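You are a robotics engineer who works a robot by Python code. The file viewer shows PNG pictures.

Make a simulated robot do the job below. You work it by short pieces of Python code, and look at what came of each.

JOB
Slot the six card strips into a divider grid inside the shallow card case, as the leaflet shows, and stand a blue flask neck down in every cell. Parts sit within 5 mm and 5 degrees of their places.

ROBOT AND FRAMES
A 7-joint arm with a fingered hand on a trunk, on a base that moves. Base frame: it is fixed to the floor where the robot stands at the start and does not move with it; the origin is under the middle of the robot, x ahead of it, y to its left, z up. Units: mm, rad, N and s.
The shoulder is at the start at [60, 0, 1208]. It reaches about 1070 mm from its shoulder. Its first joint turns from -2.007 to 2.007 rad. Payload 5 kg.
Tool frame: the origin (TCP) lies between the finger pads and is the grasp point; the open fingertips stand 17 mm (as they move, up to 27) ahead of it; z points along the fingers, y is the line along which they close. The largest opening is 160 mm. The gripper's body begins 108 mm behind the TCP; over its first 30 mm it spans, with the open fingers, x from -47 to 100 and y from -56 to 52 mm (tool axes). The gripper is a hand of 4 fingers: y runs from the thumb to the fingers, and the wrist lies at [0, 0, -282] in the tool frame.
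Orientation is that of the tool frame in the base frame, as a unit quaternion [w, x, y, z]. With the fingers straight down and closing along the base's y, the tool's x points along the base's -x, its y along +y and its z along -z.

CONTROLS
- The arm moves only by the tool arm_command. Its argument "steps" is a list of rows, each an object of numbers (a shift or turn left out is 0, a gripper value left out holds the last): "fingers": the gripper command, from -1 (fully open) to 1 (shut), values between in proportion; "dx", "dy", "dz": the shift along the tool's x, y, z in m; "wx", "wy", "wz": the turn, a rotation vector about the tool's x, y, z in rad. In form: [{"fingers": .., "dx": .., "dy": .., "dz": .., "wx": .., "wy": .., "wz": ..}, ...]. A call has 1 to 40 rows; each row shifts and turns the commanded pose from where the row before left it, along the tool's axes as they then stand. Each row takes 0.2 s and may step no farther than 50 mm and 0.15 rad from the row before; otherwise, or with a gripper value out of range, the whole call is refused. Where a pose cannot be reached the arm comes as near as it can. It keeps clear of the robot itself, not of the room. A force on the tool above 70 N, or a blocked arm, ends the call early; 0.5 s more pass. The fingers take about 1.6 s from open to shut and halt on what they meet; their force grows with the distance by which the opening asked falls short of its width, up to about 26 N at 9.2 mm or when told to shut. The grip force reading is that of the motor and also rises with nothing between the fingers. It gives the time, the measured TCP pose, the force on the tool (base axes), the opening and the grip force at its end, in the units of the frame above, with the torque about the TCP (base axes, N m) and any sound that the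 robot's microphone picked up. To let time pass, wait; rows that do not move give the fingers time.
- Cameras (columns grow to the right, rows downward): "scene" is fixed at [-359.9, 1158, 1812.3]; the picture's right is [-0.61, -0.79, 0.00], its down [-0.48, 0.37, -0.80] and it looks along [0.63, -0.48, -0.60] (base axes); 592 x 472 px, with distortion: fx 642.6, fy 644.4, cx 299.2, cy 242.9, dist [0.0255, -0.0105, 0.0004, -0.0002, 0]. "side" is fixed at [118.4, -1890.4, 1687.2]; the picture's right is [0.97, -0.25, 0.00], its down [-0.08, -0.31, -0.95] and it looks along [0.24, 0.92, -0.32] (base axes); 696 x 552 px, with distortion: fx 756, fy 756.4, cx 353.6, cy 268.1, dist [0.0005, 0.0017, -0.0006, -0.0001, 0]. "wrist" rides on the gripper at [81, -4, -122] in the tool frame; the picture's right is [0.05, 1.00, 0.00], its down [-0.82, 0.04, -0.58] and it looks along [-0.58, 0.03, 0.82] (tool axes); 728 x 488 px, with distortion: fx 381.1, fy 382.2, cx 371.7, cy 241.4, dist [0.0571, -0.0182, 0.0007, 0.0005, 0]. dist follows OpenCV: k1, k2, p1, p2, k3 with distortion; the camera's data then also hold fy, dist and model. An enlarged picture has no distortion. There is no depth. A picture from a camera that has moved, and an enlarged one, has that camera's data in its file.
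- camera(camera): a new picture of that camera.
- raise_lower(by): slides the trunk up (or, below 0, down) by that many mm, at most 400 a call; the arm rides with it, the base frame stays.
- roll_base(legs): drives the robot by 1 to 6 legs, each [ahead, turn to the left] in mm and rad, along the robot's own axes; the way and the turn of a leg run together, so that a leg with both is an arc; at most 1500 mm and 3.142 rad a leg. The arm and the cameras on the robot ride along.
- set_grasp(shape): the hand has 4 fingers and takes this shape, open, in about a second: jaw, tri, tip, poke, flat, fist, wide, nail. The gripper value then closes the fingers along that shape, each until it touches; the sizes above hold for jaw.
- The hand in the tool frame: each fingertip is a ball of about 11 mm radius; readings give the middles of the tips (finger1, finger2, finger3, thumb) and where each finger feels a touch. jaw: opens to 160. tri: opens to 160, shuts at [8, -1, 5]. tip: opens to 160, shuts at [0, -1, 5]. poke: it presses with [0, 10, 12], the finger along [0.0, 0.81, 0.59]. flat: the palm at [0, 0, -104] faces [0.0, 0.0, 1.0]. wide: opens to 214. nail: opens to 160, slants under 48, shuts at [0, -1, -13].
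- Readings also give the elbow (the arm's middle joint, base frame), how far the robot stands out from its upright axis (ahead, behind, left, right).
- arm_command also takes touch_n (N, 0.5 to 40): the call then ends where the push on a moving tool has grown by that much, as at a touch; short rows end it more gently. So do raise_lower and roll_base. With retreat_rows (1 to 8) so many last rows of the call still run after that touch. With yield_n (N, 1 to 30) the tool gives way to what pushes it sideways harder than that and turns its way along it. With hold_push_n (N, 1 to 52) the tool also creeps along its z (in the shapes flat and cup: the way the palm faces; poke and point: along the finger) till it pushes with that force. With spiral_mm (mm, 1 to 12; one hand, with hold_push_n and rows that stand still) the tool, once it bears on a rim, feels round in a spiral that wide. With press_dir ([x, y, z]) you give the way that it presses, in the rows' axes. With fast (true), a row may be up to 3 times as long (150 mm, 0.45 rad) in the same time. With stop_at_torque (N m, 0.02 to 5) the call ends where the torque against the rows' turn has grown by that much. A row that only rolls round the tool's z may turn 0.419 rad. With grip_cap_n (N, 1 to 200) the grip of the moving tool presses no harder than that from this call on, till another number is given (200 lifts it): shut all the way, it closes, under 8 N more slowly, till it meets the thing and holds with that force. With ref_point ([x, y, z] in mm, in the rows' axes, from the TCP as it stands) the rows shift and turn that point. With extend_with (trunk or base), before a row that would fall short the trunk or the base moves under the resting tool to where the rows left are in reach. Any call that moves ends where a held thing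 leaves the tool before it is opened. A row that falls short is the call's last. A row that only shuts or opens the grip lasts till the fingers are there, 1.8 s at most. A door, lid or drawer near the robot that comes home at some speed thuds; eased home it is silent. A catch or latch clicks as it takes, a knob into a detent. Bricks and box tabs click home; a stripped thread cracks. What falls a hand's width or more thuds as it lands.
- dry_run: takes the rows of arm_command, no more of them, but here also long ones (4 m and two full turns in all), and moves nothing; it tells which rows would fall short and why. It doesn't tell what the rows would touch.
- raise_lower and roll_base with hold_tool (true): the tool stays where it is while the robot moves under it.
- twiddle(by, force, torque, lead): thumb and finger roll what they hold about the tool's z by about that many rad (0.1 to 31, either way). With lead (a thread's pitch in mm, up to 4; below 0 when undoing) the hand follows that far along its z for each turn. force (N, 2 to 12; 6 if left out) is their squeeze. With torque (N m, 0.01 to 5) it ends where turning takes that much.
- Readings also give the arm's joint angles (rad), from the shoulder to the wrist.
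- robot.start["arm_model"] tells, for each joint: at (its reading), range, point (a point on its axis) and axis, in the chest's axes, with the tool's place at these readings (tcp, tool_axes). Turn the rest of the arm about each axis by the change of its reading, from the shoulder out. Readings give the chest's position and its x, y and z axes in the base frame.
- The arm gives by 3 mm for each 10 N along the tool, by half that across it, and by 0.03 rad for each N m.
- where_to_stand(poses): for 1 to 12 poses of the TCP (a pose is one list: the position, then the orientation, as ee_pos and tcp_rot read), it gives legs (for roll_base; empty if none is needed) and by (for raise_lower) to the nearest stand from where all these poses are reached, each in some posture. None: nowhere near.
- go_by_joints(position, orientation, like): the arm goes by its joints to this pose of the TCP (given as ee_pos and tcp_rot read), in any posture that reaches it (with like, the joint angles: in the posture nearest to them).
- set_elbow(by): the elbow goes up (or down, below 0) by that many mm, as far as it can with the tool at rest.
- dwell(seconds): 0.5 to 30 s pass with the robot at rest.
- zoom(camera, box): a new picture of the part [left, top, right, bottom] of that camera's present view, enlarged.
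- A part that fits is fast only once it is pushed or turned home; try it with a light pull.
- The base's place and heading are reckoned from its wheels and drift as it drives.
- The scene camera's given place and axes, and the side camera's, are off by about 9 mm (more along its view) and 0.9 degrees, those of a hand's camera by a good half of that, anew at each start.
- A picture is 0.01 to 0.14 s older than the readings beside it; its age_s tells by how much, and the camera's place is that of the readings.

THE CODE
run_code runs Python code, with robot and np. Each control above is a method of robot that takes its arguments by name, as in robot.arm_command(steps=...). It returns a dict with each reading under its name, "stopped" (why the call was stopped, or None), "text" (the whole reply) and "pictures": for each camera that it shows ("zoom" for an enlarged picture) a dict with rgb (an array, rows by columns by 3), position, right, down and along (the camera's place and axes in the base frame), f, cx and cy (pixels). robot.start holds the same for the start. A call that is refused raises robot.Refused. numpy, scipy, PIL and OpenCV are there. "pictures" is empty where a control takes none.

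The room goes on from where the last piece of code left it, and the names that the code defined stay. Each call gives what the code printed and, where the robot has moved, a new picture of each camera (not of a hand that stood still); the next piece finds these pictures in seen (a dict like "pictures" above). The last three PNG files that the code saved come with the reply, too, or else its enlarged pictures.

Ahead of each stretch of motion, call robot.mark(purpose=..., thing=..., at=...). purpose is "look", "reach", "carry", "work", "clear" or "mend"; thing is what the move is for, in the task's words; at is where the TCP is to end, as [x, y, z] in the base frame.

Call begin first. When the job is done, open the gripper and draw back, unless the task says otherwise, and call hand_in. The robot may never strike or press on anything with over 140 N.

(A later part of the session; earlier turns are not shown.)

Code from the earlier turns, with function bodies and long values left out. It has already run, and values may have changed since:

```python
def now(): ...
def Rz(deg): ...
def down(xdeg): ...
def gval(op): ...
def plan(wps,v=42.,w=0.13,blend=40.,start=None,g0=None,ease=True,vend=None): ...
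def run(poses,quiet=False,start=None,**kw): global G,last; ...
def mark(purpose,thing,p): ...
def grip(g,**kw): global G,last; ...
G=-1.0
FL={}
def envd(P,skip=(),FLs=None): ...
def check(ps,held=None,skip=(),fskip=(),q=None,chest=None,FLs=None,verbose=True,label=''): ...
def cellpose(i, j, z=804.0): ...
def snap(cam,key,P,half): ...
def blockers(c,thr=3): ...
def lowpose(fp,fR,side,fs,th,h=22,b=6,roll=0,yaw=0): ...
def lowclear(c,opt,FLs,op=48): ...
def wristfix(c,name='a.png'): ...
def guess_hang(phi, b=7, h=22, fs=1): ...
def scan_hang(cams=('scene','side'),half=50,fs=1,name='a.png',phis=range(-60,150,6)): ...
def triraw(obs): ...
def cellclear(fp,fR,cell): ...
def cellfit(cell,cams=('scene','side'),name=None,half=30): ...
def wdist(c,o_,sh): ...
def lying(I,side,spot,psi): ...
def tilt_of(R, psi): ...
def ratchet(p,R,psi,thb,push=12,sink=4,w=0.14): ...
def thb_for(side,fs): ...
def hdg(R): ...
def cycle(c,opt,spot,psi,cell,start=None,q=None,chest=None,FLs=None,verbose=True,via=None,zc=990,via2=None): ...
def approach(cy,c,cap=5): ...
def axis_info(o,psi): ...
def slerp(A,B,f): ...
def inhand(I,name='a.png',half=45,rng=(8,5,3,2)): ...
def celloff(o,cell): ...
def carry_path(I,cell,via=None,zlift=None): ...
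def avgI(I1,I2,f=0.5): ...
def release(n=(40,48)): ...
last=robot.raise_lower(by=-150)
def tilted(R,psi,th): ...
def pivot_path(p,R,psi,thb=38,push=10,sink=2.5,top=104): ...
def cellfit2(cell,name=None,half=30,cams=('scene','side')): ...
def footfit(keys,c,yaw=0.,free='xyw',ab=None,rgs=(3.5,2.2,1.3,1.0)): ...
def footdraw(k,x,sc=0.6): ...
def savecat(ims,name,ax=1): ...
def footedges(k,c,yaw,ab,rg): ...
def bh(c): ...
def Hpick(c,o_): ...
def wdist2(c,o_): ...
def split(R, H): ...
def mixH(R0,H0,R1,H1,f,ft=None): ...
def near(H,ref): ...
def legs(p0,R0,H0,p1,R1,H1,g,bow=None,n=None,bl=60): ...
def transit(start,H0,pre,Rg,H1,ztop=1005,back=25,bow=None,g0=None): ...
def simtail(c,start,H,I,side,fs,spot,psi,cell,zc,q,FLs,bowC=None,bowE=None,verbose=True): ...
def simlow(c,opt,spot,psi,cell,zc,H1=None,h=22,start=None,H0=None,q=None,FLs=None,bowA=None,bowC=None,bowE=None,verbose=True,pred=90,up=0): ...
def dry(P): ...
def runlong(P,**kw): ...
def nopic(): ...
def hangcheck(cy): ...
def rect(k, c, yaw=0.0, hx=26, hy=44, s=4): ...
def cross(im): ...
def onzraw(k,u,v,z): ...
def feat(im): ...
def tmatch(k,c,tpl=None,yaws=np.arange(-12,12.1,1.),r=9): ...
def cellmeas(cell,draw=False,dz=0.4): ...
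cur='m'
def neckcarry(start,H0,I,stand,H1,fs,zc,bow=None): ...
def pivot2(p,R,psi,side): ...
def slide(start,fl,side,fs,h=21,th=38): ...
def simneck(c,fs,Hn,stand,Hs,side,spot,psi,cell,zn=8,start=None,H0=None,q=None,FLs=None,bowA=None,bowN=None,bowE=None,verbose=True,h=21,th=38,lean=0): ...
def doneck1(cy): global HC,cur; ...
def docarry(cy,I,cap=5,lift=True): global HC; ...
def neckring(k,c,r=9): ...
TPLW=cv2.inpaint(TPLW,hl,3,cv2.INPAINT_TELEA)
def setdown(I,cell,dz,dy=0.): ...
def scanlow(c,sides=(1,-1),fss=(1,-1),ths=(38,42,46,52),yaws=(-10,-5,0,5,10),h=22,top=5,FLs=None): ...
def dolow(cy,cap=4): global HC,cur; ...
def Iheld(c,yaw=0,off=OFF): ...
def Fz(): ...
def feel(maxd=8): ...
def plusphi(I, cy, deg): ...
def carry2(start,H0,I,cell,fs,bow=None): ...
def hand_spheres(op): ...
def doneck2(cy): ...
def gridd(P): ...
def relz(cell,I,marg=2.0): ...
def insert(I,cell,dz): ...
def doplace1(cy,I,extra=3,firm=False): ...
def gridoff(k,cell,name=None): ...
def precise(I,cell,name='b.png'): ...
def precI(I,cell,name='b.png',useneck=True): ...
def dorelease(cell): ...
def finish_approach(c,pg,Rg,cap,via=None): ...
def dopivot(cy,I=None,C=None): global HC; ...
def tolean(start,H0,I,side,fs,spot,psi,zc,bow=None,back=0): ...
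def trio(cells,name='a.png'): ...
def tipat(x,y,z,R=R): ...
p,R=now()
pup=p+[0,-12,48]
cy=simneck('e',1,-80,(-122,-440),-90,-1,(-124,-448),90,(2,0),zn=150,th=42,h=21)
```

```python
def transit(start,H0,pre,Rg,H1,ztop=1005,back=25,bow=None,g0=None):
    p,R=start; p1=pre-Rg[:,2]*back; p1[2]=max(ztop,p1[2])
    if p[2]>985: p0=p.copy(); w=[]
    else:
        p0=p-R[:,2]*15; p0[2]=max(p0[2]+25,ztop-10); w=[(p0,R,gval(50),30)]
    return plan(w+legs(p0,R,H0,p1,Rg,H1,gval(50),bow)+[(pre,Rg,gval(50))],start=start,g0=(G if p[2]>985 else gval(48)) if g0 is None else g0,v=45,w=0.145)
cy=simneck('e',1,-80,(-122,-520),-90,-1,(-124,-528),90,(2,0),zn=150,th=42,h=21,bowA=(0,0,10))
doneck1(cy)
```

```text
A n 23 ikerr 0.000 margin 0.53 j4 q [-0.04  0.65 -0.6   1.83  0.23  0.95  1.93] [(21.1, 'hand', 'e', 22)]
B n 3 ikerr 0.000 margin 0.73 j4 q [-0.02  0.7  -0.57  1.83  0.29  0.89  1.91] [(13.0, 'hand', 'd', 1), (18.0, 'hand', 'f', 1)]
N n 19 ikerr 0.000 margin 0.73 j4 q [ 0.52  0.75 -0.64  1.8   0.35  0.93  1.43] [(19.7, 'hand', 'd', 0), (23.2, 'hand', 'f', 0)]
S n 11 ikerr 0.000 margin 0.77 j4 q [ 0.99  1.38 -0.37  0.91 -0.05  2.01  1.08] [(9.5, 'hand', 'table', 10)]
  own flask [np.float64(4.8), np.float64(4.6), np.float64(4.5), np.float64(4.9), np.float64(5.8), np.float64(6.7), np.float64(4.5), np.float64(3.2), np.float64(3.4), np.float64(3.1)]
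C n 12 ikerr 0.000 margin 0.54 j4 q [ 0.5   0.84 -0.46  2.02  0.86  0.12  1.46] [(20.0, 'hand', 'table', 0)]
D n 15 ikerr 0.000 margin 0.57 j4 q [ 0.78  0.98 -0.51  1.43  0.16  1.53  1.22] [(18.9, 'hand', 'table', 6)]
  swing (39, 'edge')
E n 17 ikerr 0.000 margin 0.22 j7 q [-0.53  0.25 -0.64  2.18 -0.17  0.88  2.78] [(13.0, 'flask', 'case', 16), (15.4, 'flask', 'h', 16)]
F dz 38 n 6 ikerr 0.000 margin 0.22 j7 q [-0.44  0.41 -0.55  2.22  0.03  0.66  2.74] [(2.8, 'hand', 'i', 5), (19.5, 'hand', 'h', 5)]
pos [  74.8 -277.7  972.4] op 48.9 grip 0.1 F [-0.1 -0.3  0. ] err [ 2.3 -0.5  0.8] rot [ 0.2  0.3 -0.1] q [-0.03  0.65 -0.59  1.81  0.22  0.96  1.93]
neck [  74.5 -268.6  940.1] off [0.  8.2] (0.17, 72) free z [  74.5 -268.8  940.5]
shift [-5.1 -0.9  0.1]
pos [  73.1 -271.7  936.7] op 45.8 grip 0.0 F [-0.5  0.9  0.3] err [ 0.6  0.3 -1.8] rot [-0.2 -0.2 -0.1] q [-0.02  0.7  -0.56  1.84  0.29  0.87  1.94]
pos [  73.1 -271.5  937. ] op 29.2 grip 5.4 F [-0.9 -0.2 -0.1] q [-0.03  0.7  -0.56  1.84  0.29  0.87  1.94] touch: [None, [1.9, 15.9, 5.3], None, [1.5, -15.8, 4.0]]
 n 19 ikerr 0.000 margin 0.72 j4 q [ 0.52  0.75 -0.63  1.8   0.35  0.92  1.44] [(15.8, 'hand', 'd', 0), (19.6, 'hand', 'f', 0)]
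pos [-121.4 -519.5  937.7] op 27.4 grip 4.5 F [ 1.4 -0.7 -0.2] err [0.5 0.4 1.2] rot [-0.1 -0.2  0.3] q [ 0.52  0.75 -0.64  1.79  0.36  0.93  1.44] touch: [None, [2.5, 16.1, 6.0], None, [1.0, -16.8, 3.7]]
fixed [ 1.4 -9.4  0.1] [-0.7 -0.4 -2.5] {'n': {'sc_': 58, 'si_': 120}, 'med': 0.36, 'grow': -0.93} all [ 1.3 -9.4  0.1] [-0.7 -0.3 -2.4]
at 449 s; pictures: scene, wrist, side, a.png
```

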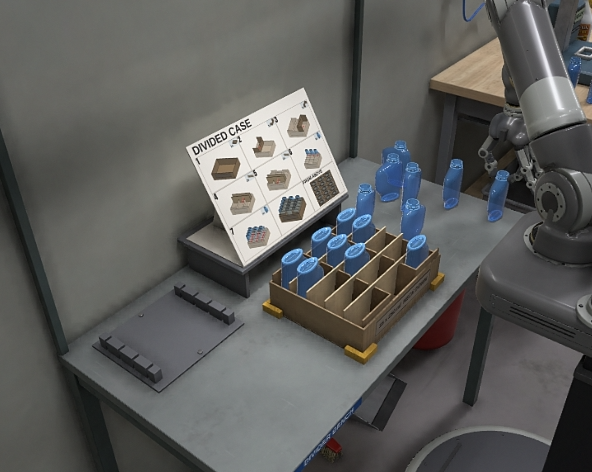

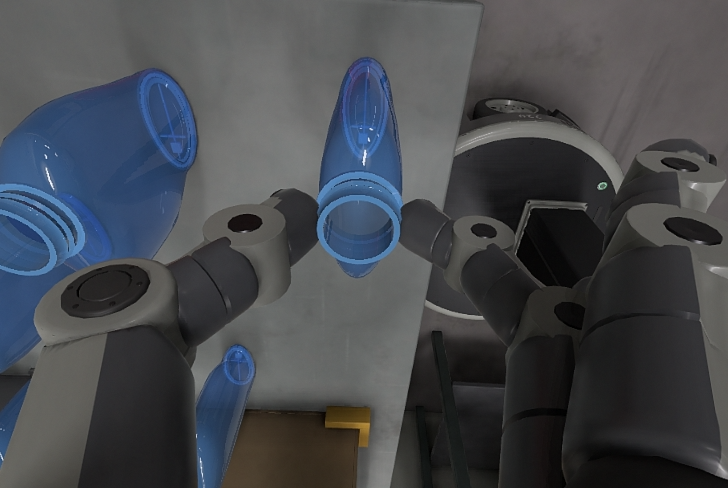

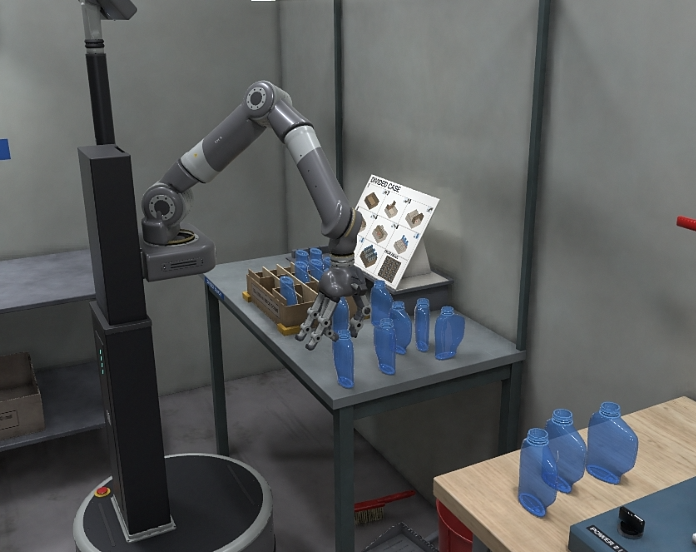

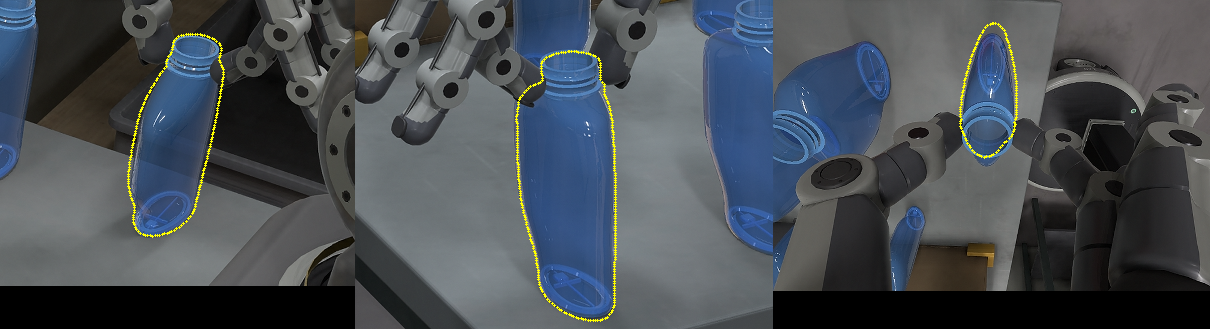

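```python
FL[cur]=(FL[cur][0]+[0.3,-4.7,0],Rz(-1.2)@FL[cur][1])
doneck2(cy); I=dopivot(cy,Iheld(cur,off=0))
```

```text
pos [-122.1 -524.9  824.8] op 47.5 grip 0.0 F [0.8 1.1 0. ] err [ 0.4 -0.1 -0. ] rot [-0.1  0.1 -0.2] q [ 0.99  1.4  -0.38  0.88 -0.04  2.03  1.09]
pos [-122.4 -525.3  824.7] op 30.8 grip 4.2 F [-0.6 -0.1 -0.3] q [ 0.99  1.4  -0.38  0.88 -0.04  2.02  1.09] touch: [None, [-0.2, 16.9, 6.4], None, [0.0, -15.6, 3.3]]
pinch [ 2.5 -0.2 20.9]
 n 12 ikerr 0.000 margin 0.54 j4 q [ 0.5   0.84 -0.46  2.03  0.88  0.12  1.45] [(19.9, 'hand', 'table', 0)]
pos [-126.  -527.7  839. ] op 27.1 grip 4.0 F [0.  1.  2.7] err [ 0.1 -1.5  1.1] rot [0.1 0.2 0.4] q [ 0.5   0.84 -0.47  2.02  0.84  0.13  1.48] touch: [None, [0.3, 18.6, 5.7], None, [0.0, -15.9, 3.5]]
pos [-125.7 -511.8  909. ] op 27.7 grip 1.5 F [ 0.3 -0.4 -0.1] err [ 0.3  1.7 -1.6] rot [ 0.  -0.  -0.2] q [ 0.78  0.98 -0.5   1.43  0.16  1.53  1.22] touch: [None, [-0.7, 17.3, 5.7], None, [-0.3, -16.3, 4.9]]
flask [-125.2 -512.5  926.1] moved [-1.5  1.8 -1. ] [ 3.4 -2.1  2.5] {'n': {'sc_': 73, 'si_': 77}, 'med': 0.5, 'grow': -0.85}
guess 5 phi 8.5 out-of-plane -0.5 yaw -3.2 pinch [ 9.4 -0.8 19.8]
flask tilt 148.1 hand tilt 24.0 phi 7.9 oop -0.4 yaw -3.1 pinch [10.3 -0.6 20.1] low 799.6
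at 460 s; pictures: scene, wrist, side, a.png
```

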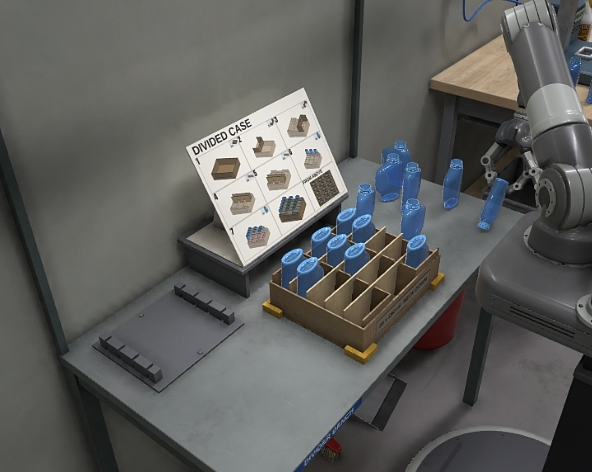

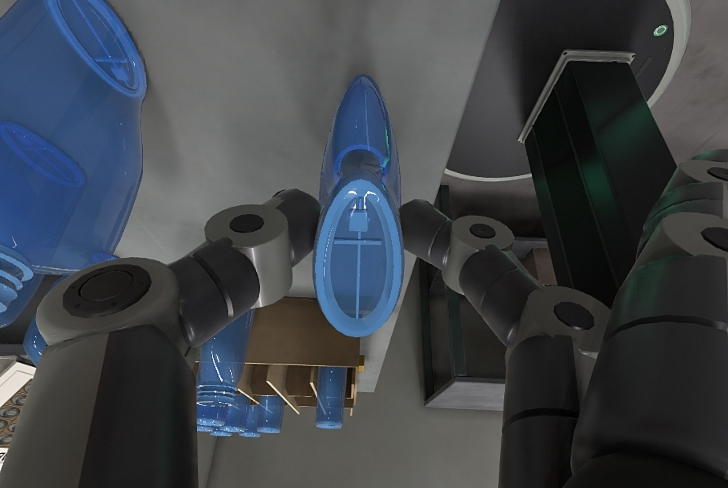

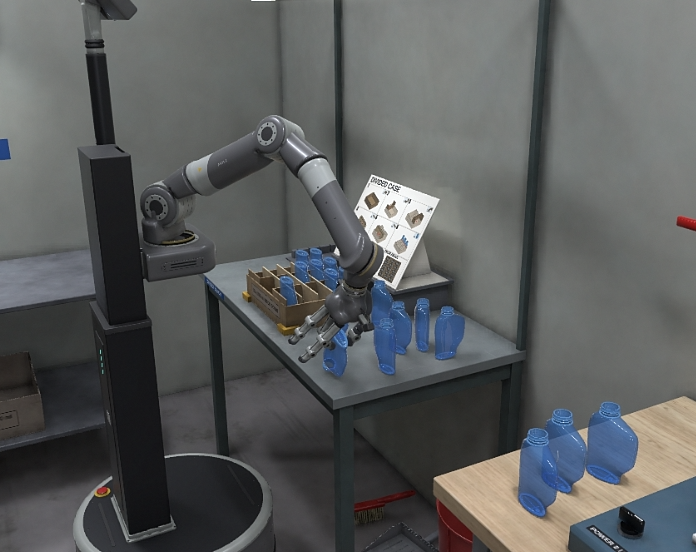

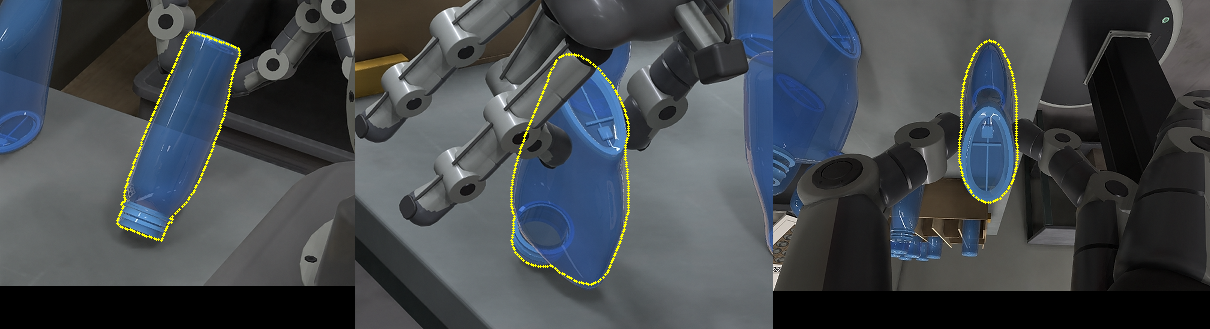

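```python
cell=cy['cell']; I=doplace1(cy,I,extra=0,firm=True)
```

```text
pos [-125.6 -511.9  908.9] op 24.7 grip 5.4 F [ 0.9 -0.1 -0.2] q [ 0.78  0.98 -0.5   1.43  0.16  1.53  1.22] touch: [None, [0.6, 16.2, 6.2], None, [0.1, -16.2, 4.2]]
 n 17 ikerr 0.000 margin 0.14 j7 q [-0.58  0.26 -0.67  2.17 -0.2   0.9   2.86] [(13.0, 'flask', 'case', 16), (15.4, 'flask', 'h', 16)]
pos [  -2.4 -107.9 1042.5] op 23.4 grip 5.0 F [-0.8 -0.6 -0.3] err [-1.3  0.3  0.7] rot [0.2 0.2 0.1] q [-0.53  0.25 -0.62  2.16 -0.23  0.91  2.87] touch: [None, [0.6, 16.7, 6.7], None, [0.3, -15.6, 4.6]]
foot [ -1.4   3.7 113.4] neck [ -1.1   0.7 113.4] rot [-1.2 -0.2 -4.9] {'n': {'sc_': 68, 'si_': 62}, 'med': 0.47, 'grow': -0.52}
foot [ -2.3   2.5 113.9] neck [ -1.2   2.2 113.9] rot [-0.1 -0.5 -5.1] {'n': {'sc_': 60, 'si_': 65, 'w': 46}, 'med': 0.5, 'grow': -0.85}
release at 35.5
z 113.7 scene foot [-4.8 -2.1] -3.0 0.68 | grid [0.4 0. ] 92.9 2.6 wrist foot [-2.6  0.8] -2.0 0.58 neck [-1.2  6. ] 25
  used foot [ -3.4  -0.7 113.7] neck [ -2.2   2.9 113.7] rot [ 1.5 -0.5 -2.6]  pinch [ 9.7 -2.9 19.9]
 n 6 ikerr 0.000 margin 0.13 j7 q [-0.48  0.4  -0.56  2.19 -0.11  0.72  2.86] [(10.7, 'flask', 'h', 5), (16.5, 'hand', 'i', 5), (16.6, 'hand', 'h', 5), (17.8, 'flask', 'g', 5)]
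cell clearance 2.6
pos [   1.5 -108.   977.8] op 23.4 grip 4.9 F [-0.4  0.4 -0.4] err [ 0.2 -0.4 -0.8] rot [-0.1  0.1  0. ] q [-0.51  0.41 -0.59  2.19 -0.08  0.73  2.83] touch: [None, [0.1, 16.5, 5.9], None, [0.5, -16.0, 3.8]]
z 48.7 scene foot [-0.5 -3.1] 0.0 0.71 | grid [0.4 0. ] 88.5 2.3 wrist foot [1.9 0.6] 0.0 0.62 neck [1.7 2.4] 29
  used foot [ 1.  -1.2 48.7] neck [ 0.7  0.1 48.7] rot [ 0.6  0.1 -0.1]  pinch [ 9.1 -2.2 19.8]
release height 35.5
at 466 s; pictures: scene, wrist, side, a.png, b.png
```

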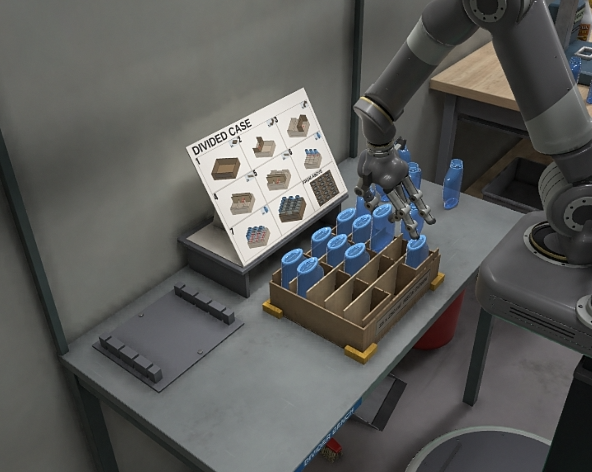

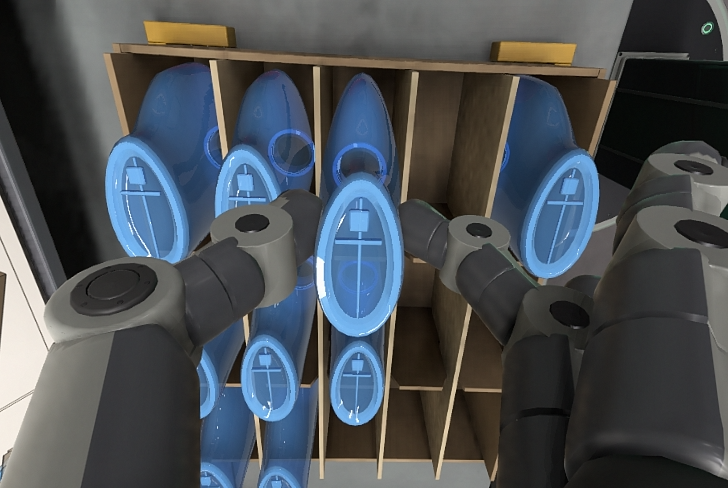

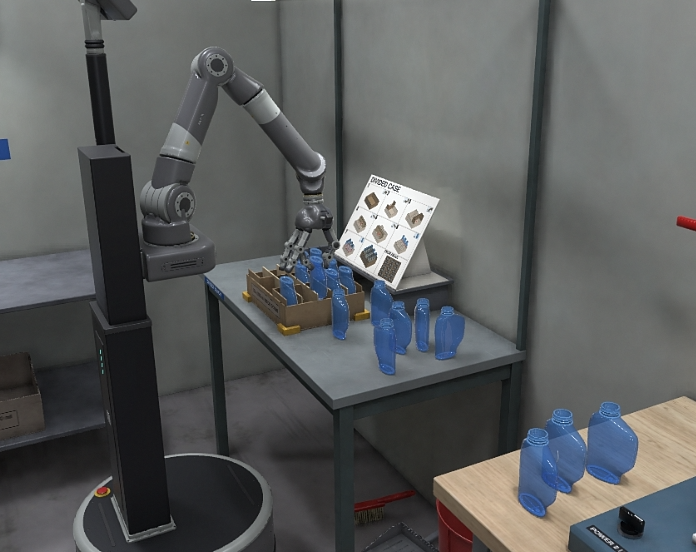

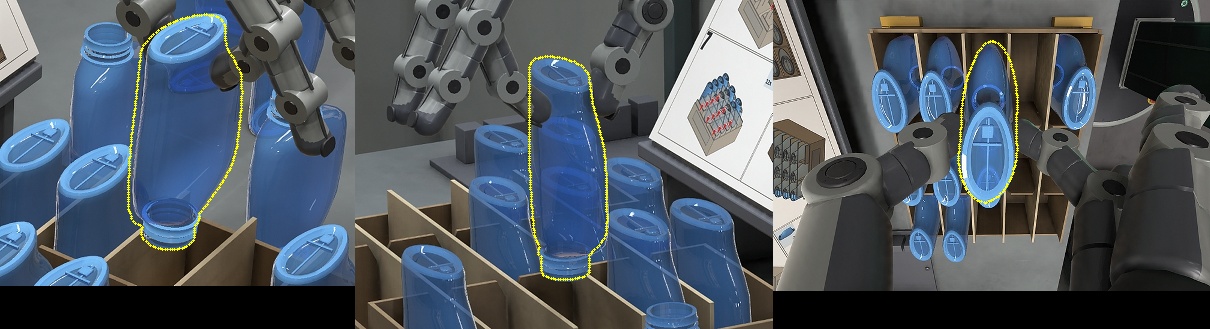

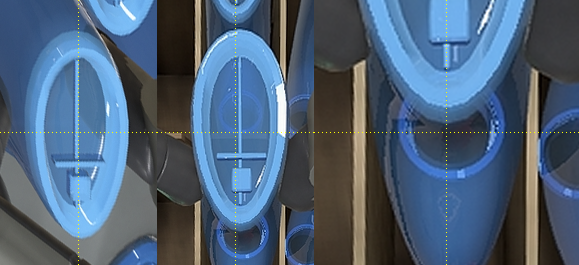

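```python
setdown(I,cell,35.5,dy=1.5); dorelease(cell)
```

```text
pos [   0.1 -107.4  966.2] op 23.4 grip 5.7 F [ 0.4 -0.2 -0.1] err [-0.5 -2.   1.5] rot [ 0.2 -0.2 -0.1] q [-0.56  0.45 -0.64  2.2  -0.01  0.69  2.8 ] touch: [None, [-0.2, 17.3, 6.2], None, [-0.4, -15.8, 4.0]]
pos [  -0.1 -107.2  966.4] op 46.3 grip 0.0 F [-0.4 -0.   0.6] err [-0.1  0.2  0.2] rot [ 0.1 -0.1  0.3] q [-0.56  0.45 -0.64  2.2  -0.01  0.68  2.8 ]
cell (2, 0) off [-1.1 -2.5] yaw 6.0 score 0.69
   wrist [ 1.  -2.9] 6.0 0.65 neck [ 0.7 -2.7] 24 grid [0.8 3.2] 139.9 16.1
at 469 s; pictures: scene, wrist, side, a.png
```

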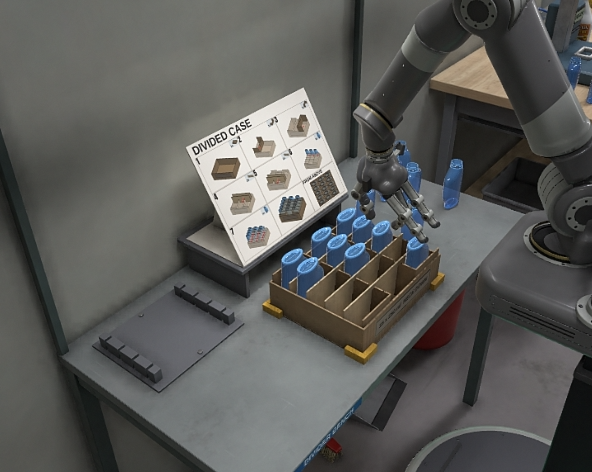

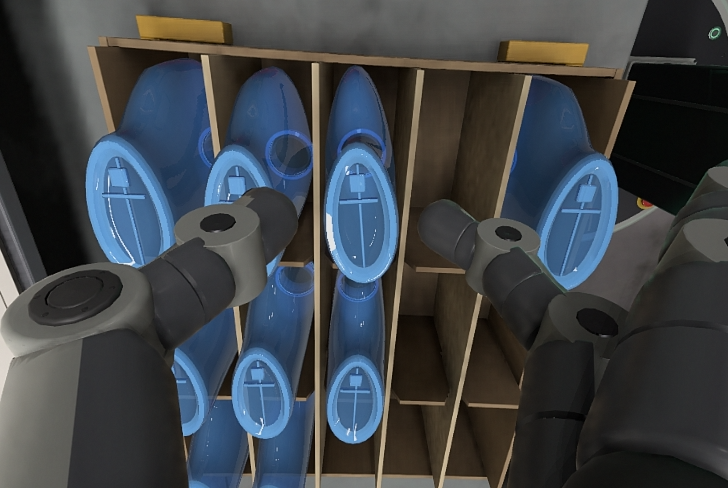

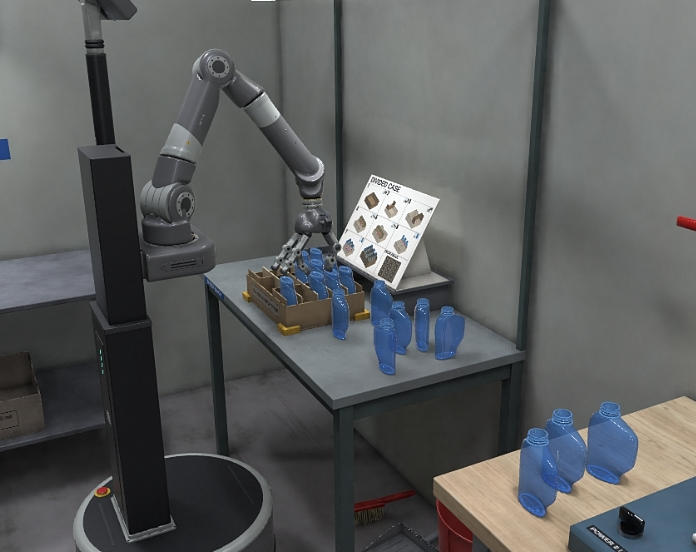

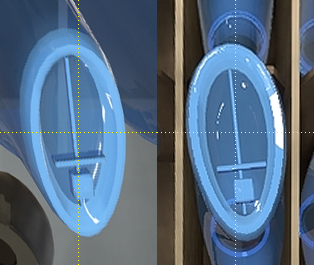

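```python
def clr(P,skip=(),n=4,every=1):
    for i,(p_,R_,g) in enumerate(P):
        if i%every and i!=len(P)-1: continue
        S=hand_spheres(80*(1-g)); X=p_+S[:,:3]@R_.T; D=envd(X,('case',)+tuple(skip)); D['grid']=gridd(X)
        print(p_.round(1),round(80*(1-g)),sorted([(round(float((v-S[:,3]).min()),1),k) for k,v in D.items()])[:n])
def endpose(fp,yaw,H=0,z=938.5): 
    R_=down(H+yaw); return np.r_[fp[:2],z]-R_@[0,-1.5,5],R_
fe=FL['e'][0]+[0,1.5,0]; print(fe)
p,R=now(); pg,Rg=endpose(fe,6)
M=plan([(p+[0,0,18],R,gval(50),14),(pg+[0,0,38],mixH(R,-90,Rg,6,0.9),gval(84),20),(pg+[0,0,22],Rg,gval(86))],v=30,w=0.14)
check(M); clr(M+plan([(pg,Rg,gval(84))],start=M[-1][:2],g0=gval(86),v=10))
```

```text
[   1.28 -100.11  944.4 ]
 n 15 ikerr 0.000 margin 0.21 j7 q [-0.03  0.37 -0.16  2.2  -0.07  0.67  1.1 ] [(14.0, 'hand', 'h', 0), (15.0, 'hand', 'e', 14), (20.2, 'hand', 'g', 14)]
[  -0.1 -107.2  975.9] 49 [(14.0, 'h'), (20.7, 'e'), (26.3, 'i'), (43.2, 'm')]
[   0.  -106.9  984.2] 52 [(21.8, 'h'), (28.6, 'e'), (35.1, 'i'), (45.5, 'm')]
[   0.2 -106.4  984. ] 55 [(21.0, 'h'), (28.5, 'e'), (36.1, 'i'), (43.9, 'm')]
[   0.3 -105.9  983.7] 58 [(20.4, 'h'), (28.7, 'e'), (37.2, 'i'), (43.8, 'm')]
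[   0.4 -105.4  983.5] 61 [(20.1, 'h'), (28.5, 'e'), (38.5, 'i'), (44.4, 'm')]
[   0.5 -104.9  983.2] 64 [(19.6, 'h'), (28.5, 'e'), (40.8, 'i'), (46.6, 'm')]
[   0.7 -104.4  983. ] 67 [(19.5, 'h'), (27.9, 'e'), (45.7, 'i'), (49.8, 'm')]
[   0.8 -103.9  982.7] 70 [(21.2, 'h'), (27.7, 'e'), (48.8, 'j'), (52.6, 'i')]
[   0.9 -103.4  982.5] 73 [(24.3, 'h'), (27.3, 'e'), (45.4, 'j'), (47.8, 'g')]
[   1.1 -103.   982.2] 76 [(26.9, 'e'), (29.1, 'h'), (42.5, 'g'), (43.8, 'j')]
[   1.2 -102.5  981.9] 79 [(27.0, 'e'), (33.5, 'h'), (37.0, 'g'), (44.0, 'f')]
[   1.3 -102.   981.7] 82 [(27.1, 'e'), (32.5, 'g'), (38.7, 'h'), (42.9, 'f')]
[   1.4 -101.6  977.3] 84 [(23.3, 'e'), (26.8, 'g'), (41.7, 'f'), (41.9, 'h')]
[   1.4 -101.6  969.7] 85 [(17.6, 'e'), (21.9, 'g'), (33.2, 'f'), (41.3, 'h')]
[   1.4 -101.6  965.5] 86 [(15.0, 'e'), (20.2, 'g'), (27.8, 'f'), (38.0, 'h')]
[   1.4 -101.6  961.8] 86 [(12.9, 'e'), (19.1, 'g'), (24.6, 'f'), (36.7, 'h')]
[   1.4 -101.6  954.5] 85 [(9.4, 'e'), (16.6, 'g'), (18.6, 'f'), (33.2, 'grid')]
[   1.4 -101.6  947.2] 84 [(7.5, 'e'), (13.3, 'f'), (15.4, 'g'), (26.0, 'grid')]
[   1.4 -101.6  943.5] 84 [(7.2, 'e'), (11.1, 'f'), (14.4, 'g'), (22.4, 'grid')]
at 469 s; pictures: none, as the robot has not moved
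```

```python
assert dry(M); mark('mend','blue flask',pg); run(M)
snap('wrist','w',0,0); cp=cellpose(2,0)[0]+[0,0,.4]
go,gx,gy=gridoff('w',(2,0)); cw,yw,sw=tmatch('w',cp+go,tpl=TPLW); print(go,gx,gy,cw,yw,sw, last['fingertips'])
savecat([cross(rect('w',cp,hx=70,hy=70,s=4))],'a.png')
```

```text
pos [   3.8 -100.5  964.3] op 84.8 grip 0.1 F [-0.1 -1.1 -0.6] err [ 2.3  1.1 -1.2] rot [-0.4 -0.1 -0.1] q [-0.07  0.37 -0.19  2.2  -0.06  0.67  1.09]
[-3.4  3.6  0. ] 119.6 35.0 [ -1.56 -98.   944.4 ] 4.0 0.5050406 [[30.2, 125.1, -14.9], [-0.1, 52.7, 5.3], [-30.1, 125.1, -14.9], [0.2, -54.9, 3.7]]
at 473 s; pictures: scene, wrist, side, a.png
```

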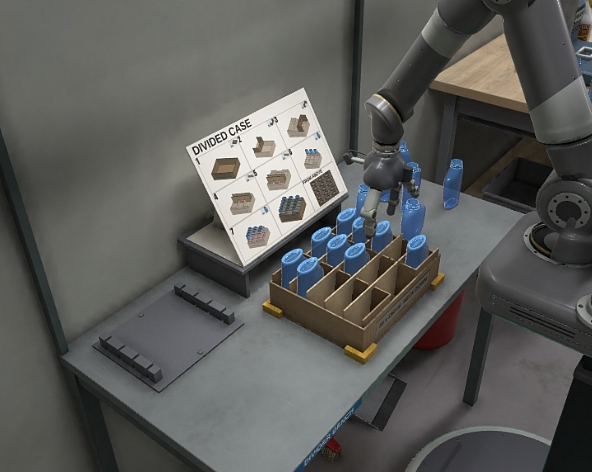

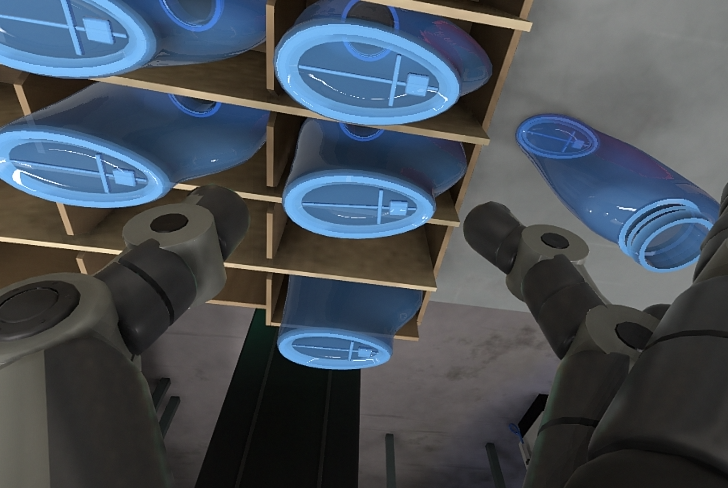

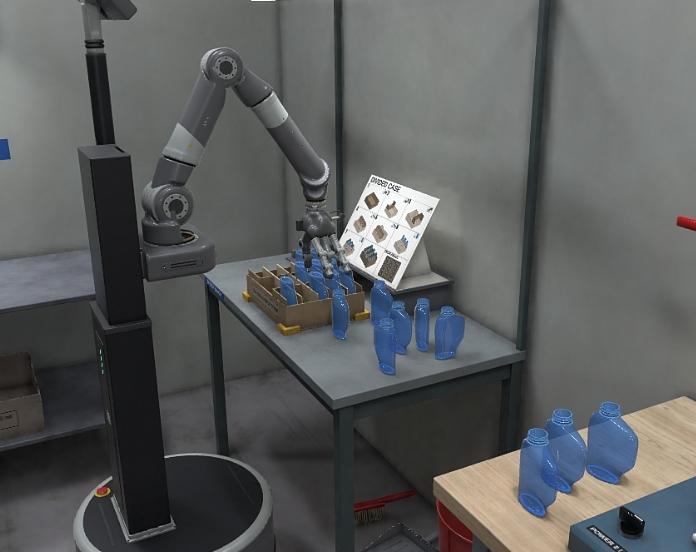

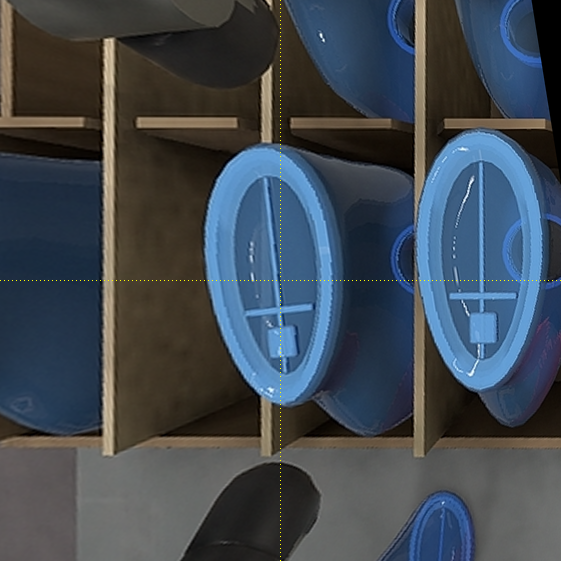

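```python
pg,Rg=endpose(np.array([1.2,-98.5,0]),5.7)
run(plan([(pg,Rg,gval(80))],v=8)); grip(1.0,grip_cap_n=3); print(last['fingertips'])
p,R=now(); snap('wrist','w',0,0); cw,yw,sw=tmatch('w',cp+go,tpl=TPLW); print(cw,yw,sw); cellmeas((2,0))
savecat([cross(rect('w',cp,hx=70,hy=70,s=4))],'a.png')
```

```text
pos [  1.2 -99.6 944.7] op 79.4 grip 0.0 F [ 0.4 -1.  -0.8] err [-0.1  0.4  1.2] rot [-0.1  0.2 -0.1] q [-0.05  0.42 -0.18  2.21 -0.02  0.62  1.09]
pos [  1.1 -99.5 944.9] op 63.2 grip 2.5 F [-0.  -0.1 -0.4] q [-0.05  0.41 -0.18  2.21 -0.02  0.62  1.09] touch: [None, [-0.2, 33.0, 8.8], None, [-0.1, -33.7, 5.7]]
[[29.4, 117.4, -10.0], [-0.7, 41.7, 5.6], [-29.8, 116.8, -9.0], [-0.1, -44.9, 4.2]]
[ -2.77 -95.07 944.4 ] 5.0 0.52426237
cell (2, 0) off [-1.2 -0.8] yaw 7.0 score 0.58
at 475 s; pictures: scene, wrist, side, a.png
```

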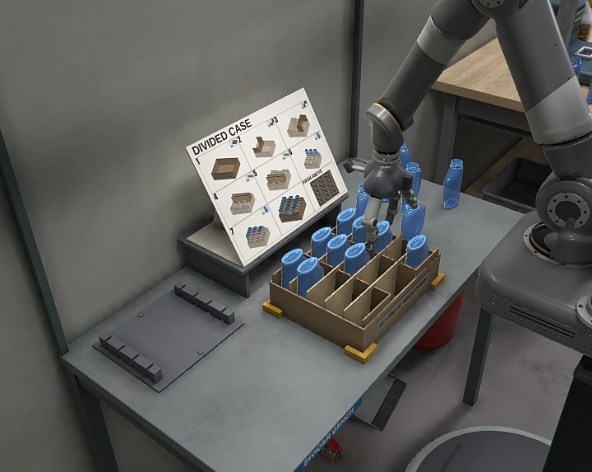

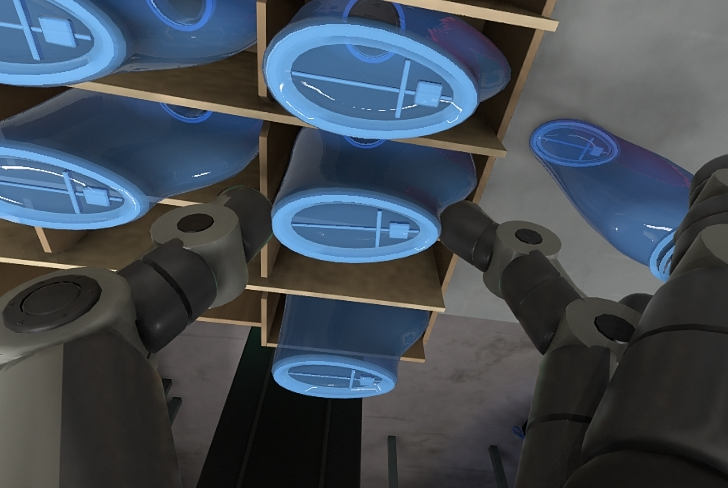

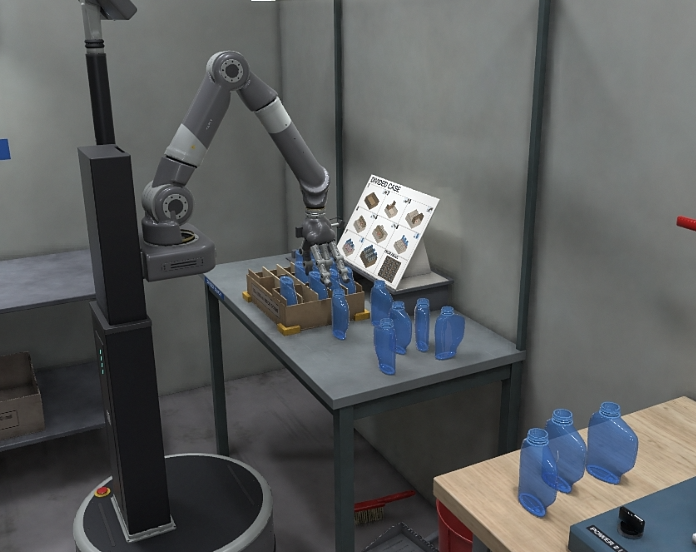

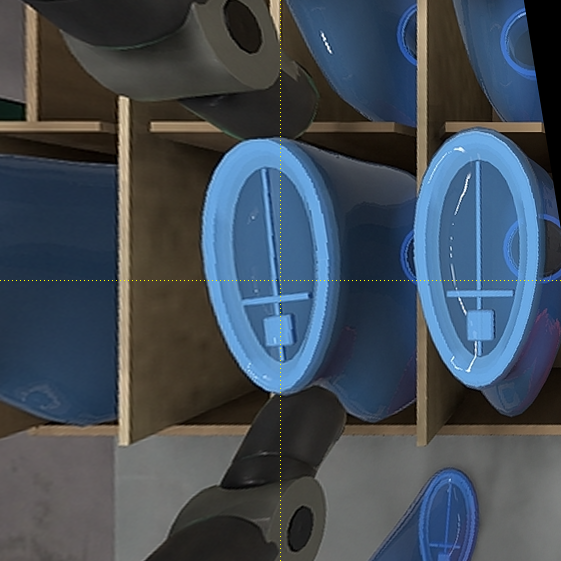

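```python
p,R=now(); R2=Rz(-5.8)@R; c=p+R@[0,-1,5]; p2=c+[-0.3,2.0,0]-R2@[0,-1,5]
mark('mend','blue flask',p2)
run([(p+[0,0,2],R,1.0),((p+p2)/2+[0,0,3],Rz(-2)@R,1.0),(p2+[0,0,3],Rz(-4.5)@R,1.0),(p2+[0,0,2],R2,1.0),(p2+[0,0,0.5],R2,1.0),(p2+[0,0,-0.5],R2,1.0)])
snap('wrist','w',0,0); cw,yw,sw=tmatch('w',cp+go,tpl=TPLW); print(cw,yw,sw); cellmeas((2,0))
savecat([cross(rect('w',cp,hx=70,hy=70,s=4))],'a.png')
```

```text
pos [ -1.1 -97.  944.3] op 63.0 grip 2.9 F [-0.3  0.2  0.5] err [-1.8  0.6 -0.1] rot [ 0.1 -0.  -0.1] q [-0.08  0.42 -0.2   2.21  0.01  0.62  1.17] touch: [None, [-0.8, 33.1, 9.3], None, [-0.3, -33.7, 5.4]]
[ -2.76 -94.44 944.4 ] -1.0 0.49609083
cell (2, 0) off [-1.7  0.6] yaw 1.0 score 0.65
at 477 s; pictures: scene, wrist, side, a.png
```

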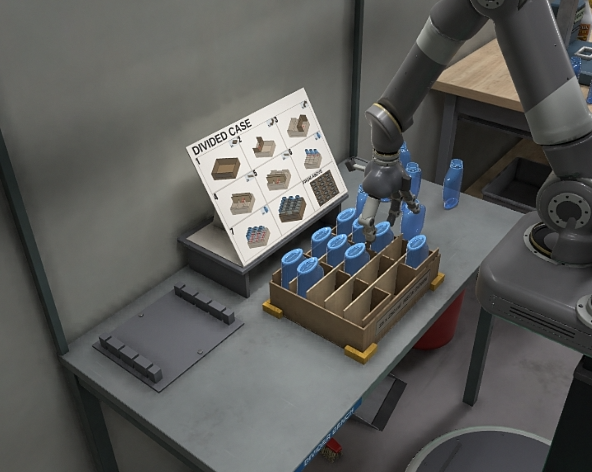

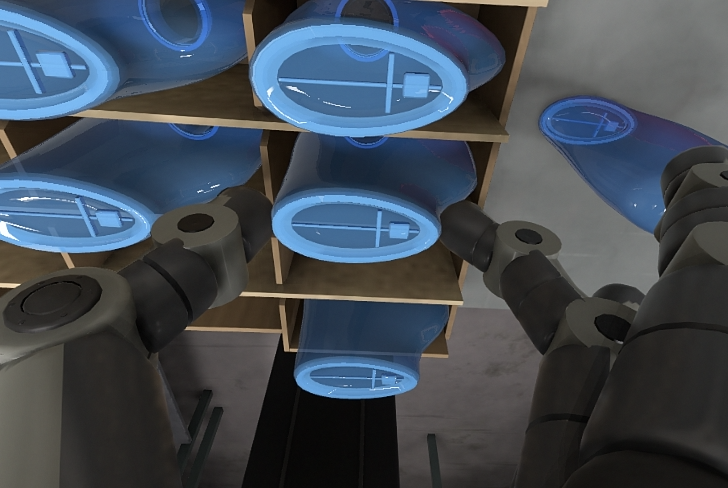

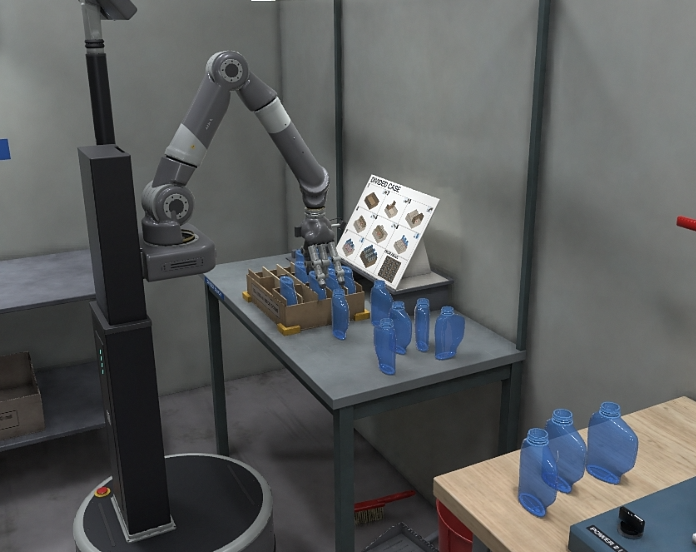

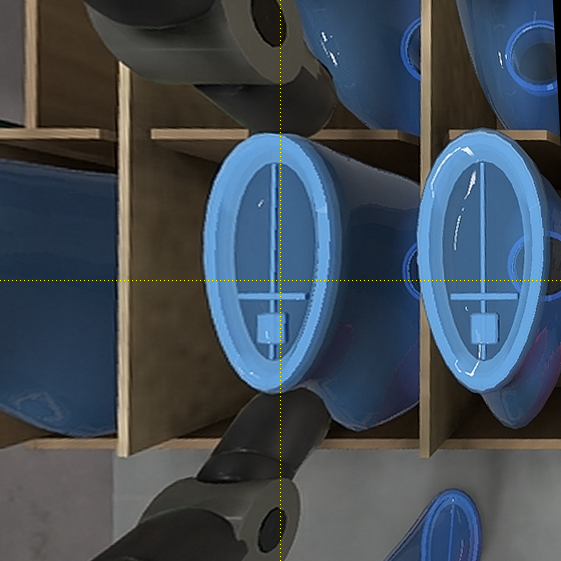

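```python
p,R=now(); mark('clear','blue flask',p+[0,0,45]); run([(p,R,gval(80))]); HC=0
x,_=cellmeas((2,0)); snap('wrist','w',0,0); go,gx,gy=gridoff('w',(2,0)); cw,yw,sw=tmatch('w',cp+go,tpl=TPLW); print((cw-go-cp).round(1),yw,sw,go)
FL['e']=(np.r_[cp[:2]+[0,0.3],944.4],cellpose(2,0)[1])
scanlow('f',top=8)
nopic()
```

```text
pos [ -1.2 -97.1 944.1] op 80.2 grip 0.1 F [-0.4 -0.3  0. ] err [-0.1 -0.1 -0.2] rot [0. 0. 0.] q [-0.08  0.42 -0.2   2.21  0.01  0.62  1.17]
cell (2, 0) off [-2.  -1.3] yaw 0.0 score 0.68
[ 0.9 -2.   0. ] -2.0 0.49108106 [-3.6  3.8  0. ]
f 18.8 k (1, -1, 38, 0, -5) -100 565
f 31.1 case (1, -1, 38, 0, -10) -105 551
f 7.1 k (1, -1, 38, 0, 0) -95 579
f 3.1 k (1, -1, 38, 0, 10) -85 604
f 0.9 k (1, -1, 38, 0, 5) -90 592
f -6.5 d (1, 1, 38, 0, 0) 85 582
f -5.5 d (1, 1, 38, 0, -10) 75 554
f -7.5 d (1, 1, 38, 0, 5) 90 594
at 478 s; pictures: scene, wrist, side, a.png
```

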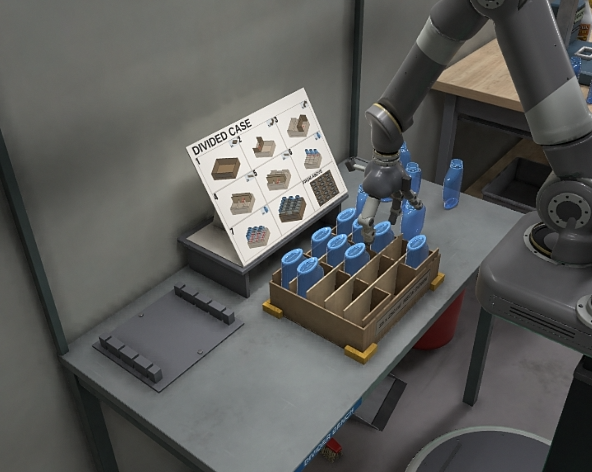

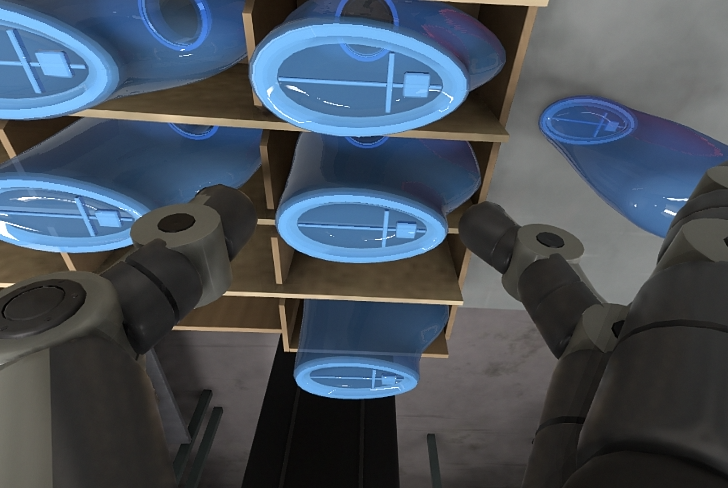

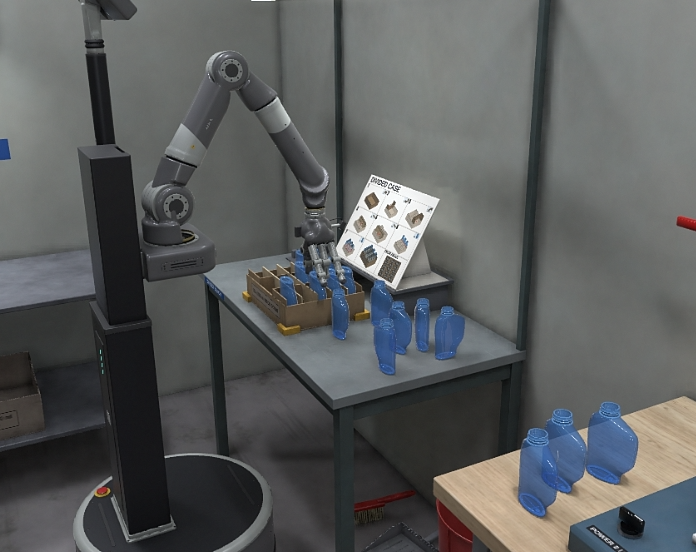

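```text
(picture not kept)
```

```python
def transit(start,H0,pre,Rg,H1,ztop=1005,back=25,bow=None,g0=None):
    p,R=start; p1=pre-Rg[:,2]*back; p1[2]=max(ztop,p1[2]); wide=G<gval(60)
    if p[2]>985: p0=p.copy(); w=[]
    else:
        p0=p-R[:,2]*15; p0[2]=max(p0[2]+25,ztop-10); w=[(p0,R,G if wide else gval(50),30)]
    return plan(w+legs(p0,R,H0,p1,Rg,H1,gval(50),bow)+[(pre,Rg,gval(50))],start=start,g0=(G if (p[2]>985 or wide) else gval(48)) if g0 is None else g0,v=45,w=0.145)
for yaw in (0,-5):
    for spot,psi in [((-120,-450),88),((-110,-500),88)]:
        print(yaw,spot,psi); cy=simlow('f',(1,-1,38,0,yaw),spot,psi,(4,2),None,h=22,pred=80)
```

```text
0 (-120, -450) 88
A n 17 ikerr 0.000 margin 0.35 j4 q [ 0.5   0.96 -0.43  1.65  0.4   1.54  1.39] [(7.9, 'hand', 'e', 0), (10.5, 'hand', 'f', 16), (11.0, 'hand', 'k', 16), (16.1, 'hand', 'g', 0)]
B n 6 ikerr 0.000 margin 0.85 j4 q [ 0.45  1.04 -0.39  1.71  0.56  1.38  1.39] [(3.2, 'hand', 'table', 5), (6.5, 'hand', 'k', 1)]
C n 13 ikerr 0.000 margin 0.30 j4 q [ 0.37  0.78 -0.32  2.26  1.09 -0.38  1.7 ] [(4.3, 'hand', 'table', 0), (24.5, 'hand', 'k', 1)]
D n 16 ikerr 0.000 margin 0.32 j4 q [ 0.59  0.88 -0.6   1.71  0.31  1.41  1.23] [(24.5, 'hand', 'table', 7)]
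  swing (45, 'edge')
E n 27 ikerr 0.000 margin 0.13 j4 q [-0.66  0.06 -0.26  2.37 -0.03  0.79  0.06] [(13.0, 'flask', 'case', 26), (20.0, 'flask', 'i', 15)]
F dz 12 n 7 ikerr 0.000 margin 0.15 j4 q [-0.58  0.32 -0.18  2.42  0.29  0.46 -0.08] [(5.1, 'hand', 'l', 6), (16.4, 'hand', 'case', 6), (24.3, 'hand', 'g', 6)]
0 (-110, -500) 88
A n 17 ikerr 0.000 margin 0.35 j4 q [ 0.5   0.96 -0.43  1.65  0.4   1.54  1.39] [(7.9, 'hand', 'e', 0), (10.5, 'hand', 'f', 16), (11.0, 'hand', 'k', 16), (16.1, 'hand', 'g', 0)]
B n 6 ikerr 0.000 margin 0.85 j4 q [ 0.45  1.04 -0.39  1.71  0.56  1.38  1.39] [(3.2, 'hand', 'table', 5), (6.5, 'hand', 'k', 1)]
C n 13 ikerr 0.000 margin 0.41 j4 q [ 0.41  0.83 -0.37  2.15  1.09 -0.28  1.59] [(4.3, 'hand', 'table', 0), (19.6, 'hand', 'k', 9)]
D n 16 ikerr 0.000 margin 0.43 j4 q [ 0.65  0.98 -0.62  1.52  0.27  1.53  1.2 ] [(20.0, 'hand', 'k', 3), (24.5, 'hand', 'table', 7)]
  swing (55, 'edge')
E n 27 ikerr 0.000 margin 0.14 j4 q [-0.62  0.06 -0.22  2.37 -0.03  0.79  0.07] [(13.0, 'flask', 'case', 26), (20.6, 'flask', 'i', 15)]
F dz 12 n 7 ikerr 0.000 margin 0.15 j4 q [-0.55  0.32 -0.15  2.42  0.27  0.45 -0.06] [(5.1, 'hand', 'l', 6), (16.4, 'hand', 'case', 6), (24.3, 'hand', 'g', 6)]
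-5 (-120, -450) 88
A n 18 ikerr 0.000 margin 0.35 j4 q [ 0.51  0.94 -0.44  1.71  0.47  1.5   1.42] [(7.7, 'hand', 'e', 0), (8.5, 'hand', 'f', 17), (15.9, 'hand', 'g', 0), (21.8, 'hand', 'k', 17)]
B n 6 ikerr 0.000 margin 0.81 j4 q [ 0.46  1.03 -0.39  1.76  0.63  1.35  1.41] [(3.2, 'hand', 'table', 5), (17.9, 'hand', 'k', 1)]
C n 13 ikerr 0.000 margin 0.30 j4 q [ 0.37  0.78 -0.31  2.26  1.09 -0.38  1.7 ] [(4.3, 'hand', 'table', 0)]
D n 16 ikerr 0.000 margin 0.32 j4 q [ 0.59  0.88 -0.6   1.71  0.31  1.41  1.23] [(24.5, 'hand', 'table', 7)]
  swing (45, 'edge')
E n 27 ikerr 0.000 margin 0.13 j4 q [-0.66  0.06 -0.26  2.37 -0.03  0.79  0.06] [(13.0, 'flask', 'case', 26), (20.0, 'flask', 'i', 15)]
F dz 12 n 7 ikerr 0.000 margin 0.15 j4 q [-0.58  0.32 -0.18  2.42  0.29  0.46 -0.08] [(5.1, 'hand', 'l', 6), (16.4, 'hand', 'case', 6), (24.3, 'hand', 'g', 6)]
-5 (-110, -500) 88
A n 18 ikerr 0.000 margin 0.35 j4 q [ 0.51  0.94 -0.44  1.71  0.47  1.5   1.42] [(7.7, 'hand', 'e', 0), (8.5, 'hand', 'f', 17), (15.9, 'hand', 'g', 0), (21.8, 'hand', 'k', 17)]
B n 6 ikerr 0.000 margin 0.81 j4 q [ 0.46  1.03 -0.39  1.76  0.63  1.35  1.41] [(3.2, 'hand', 'table', 5), (17.9, 'hand', 'k', 1)]
C n 13 ikerr 0.000 margin 0.41 j4 q [ 0.41  0.83 -0.37  2.15  1.09 -0.28  1.59] [(4.3, 'hand', 'table', 0), (19.4, 'hand', 'k', 9)]
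D n 16 ikerr 0.000 margin 0.43 j4 q [ 0.65  0.98 -0.62  1.52  0.27  1.53  1.2 ] [(20.0, 'hand', 'k', 3), (24.5, 'hand', 'table', 7)]
  swing (55, 'edge')
E n 27 ikerr 0.000 margin 0.14 j4 q [-0.62  0.06 -0.22  2.37 -0.03  0.79  0.07] [(13.0, 'flask', 'case', 26), (20.6, 'flask', 'i', 15)]
F dz 12 n 7 ikerr 0.000 margin 0.15 j4 q [-0.55  0.32 -0.15  2.42  0.27  0.45 -0.06] [(5.1, 'hand', 'l', 6), (16.4, 'hand', 'case', 6), (24.3, 'hand', 'g', 6)]
at 478 s; pictures: none, as the robot has not moved
```

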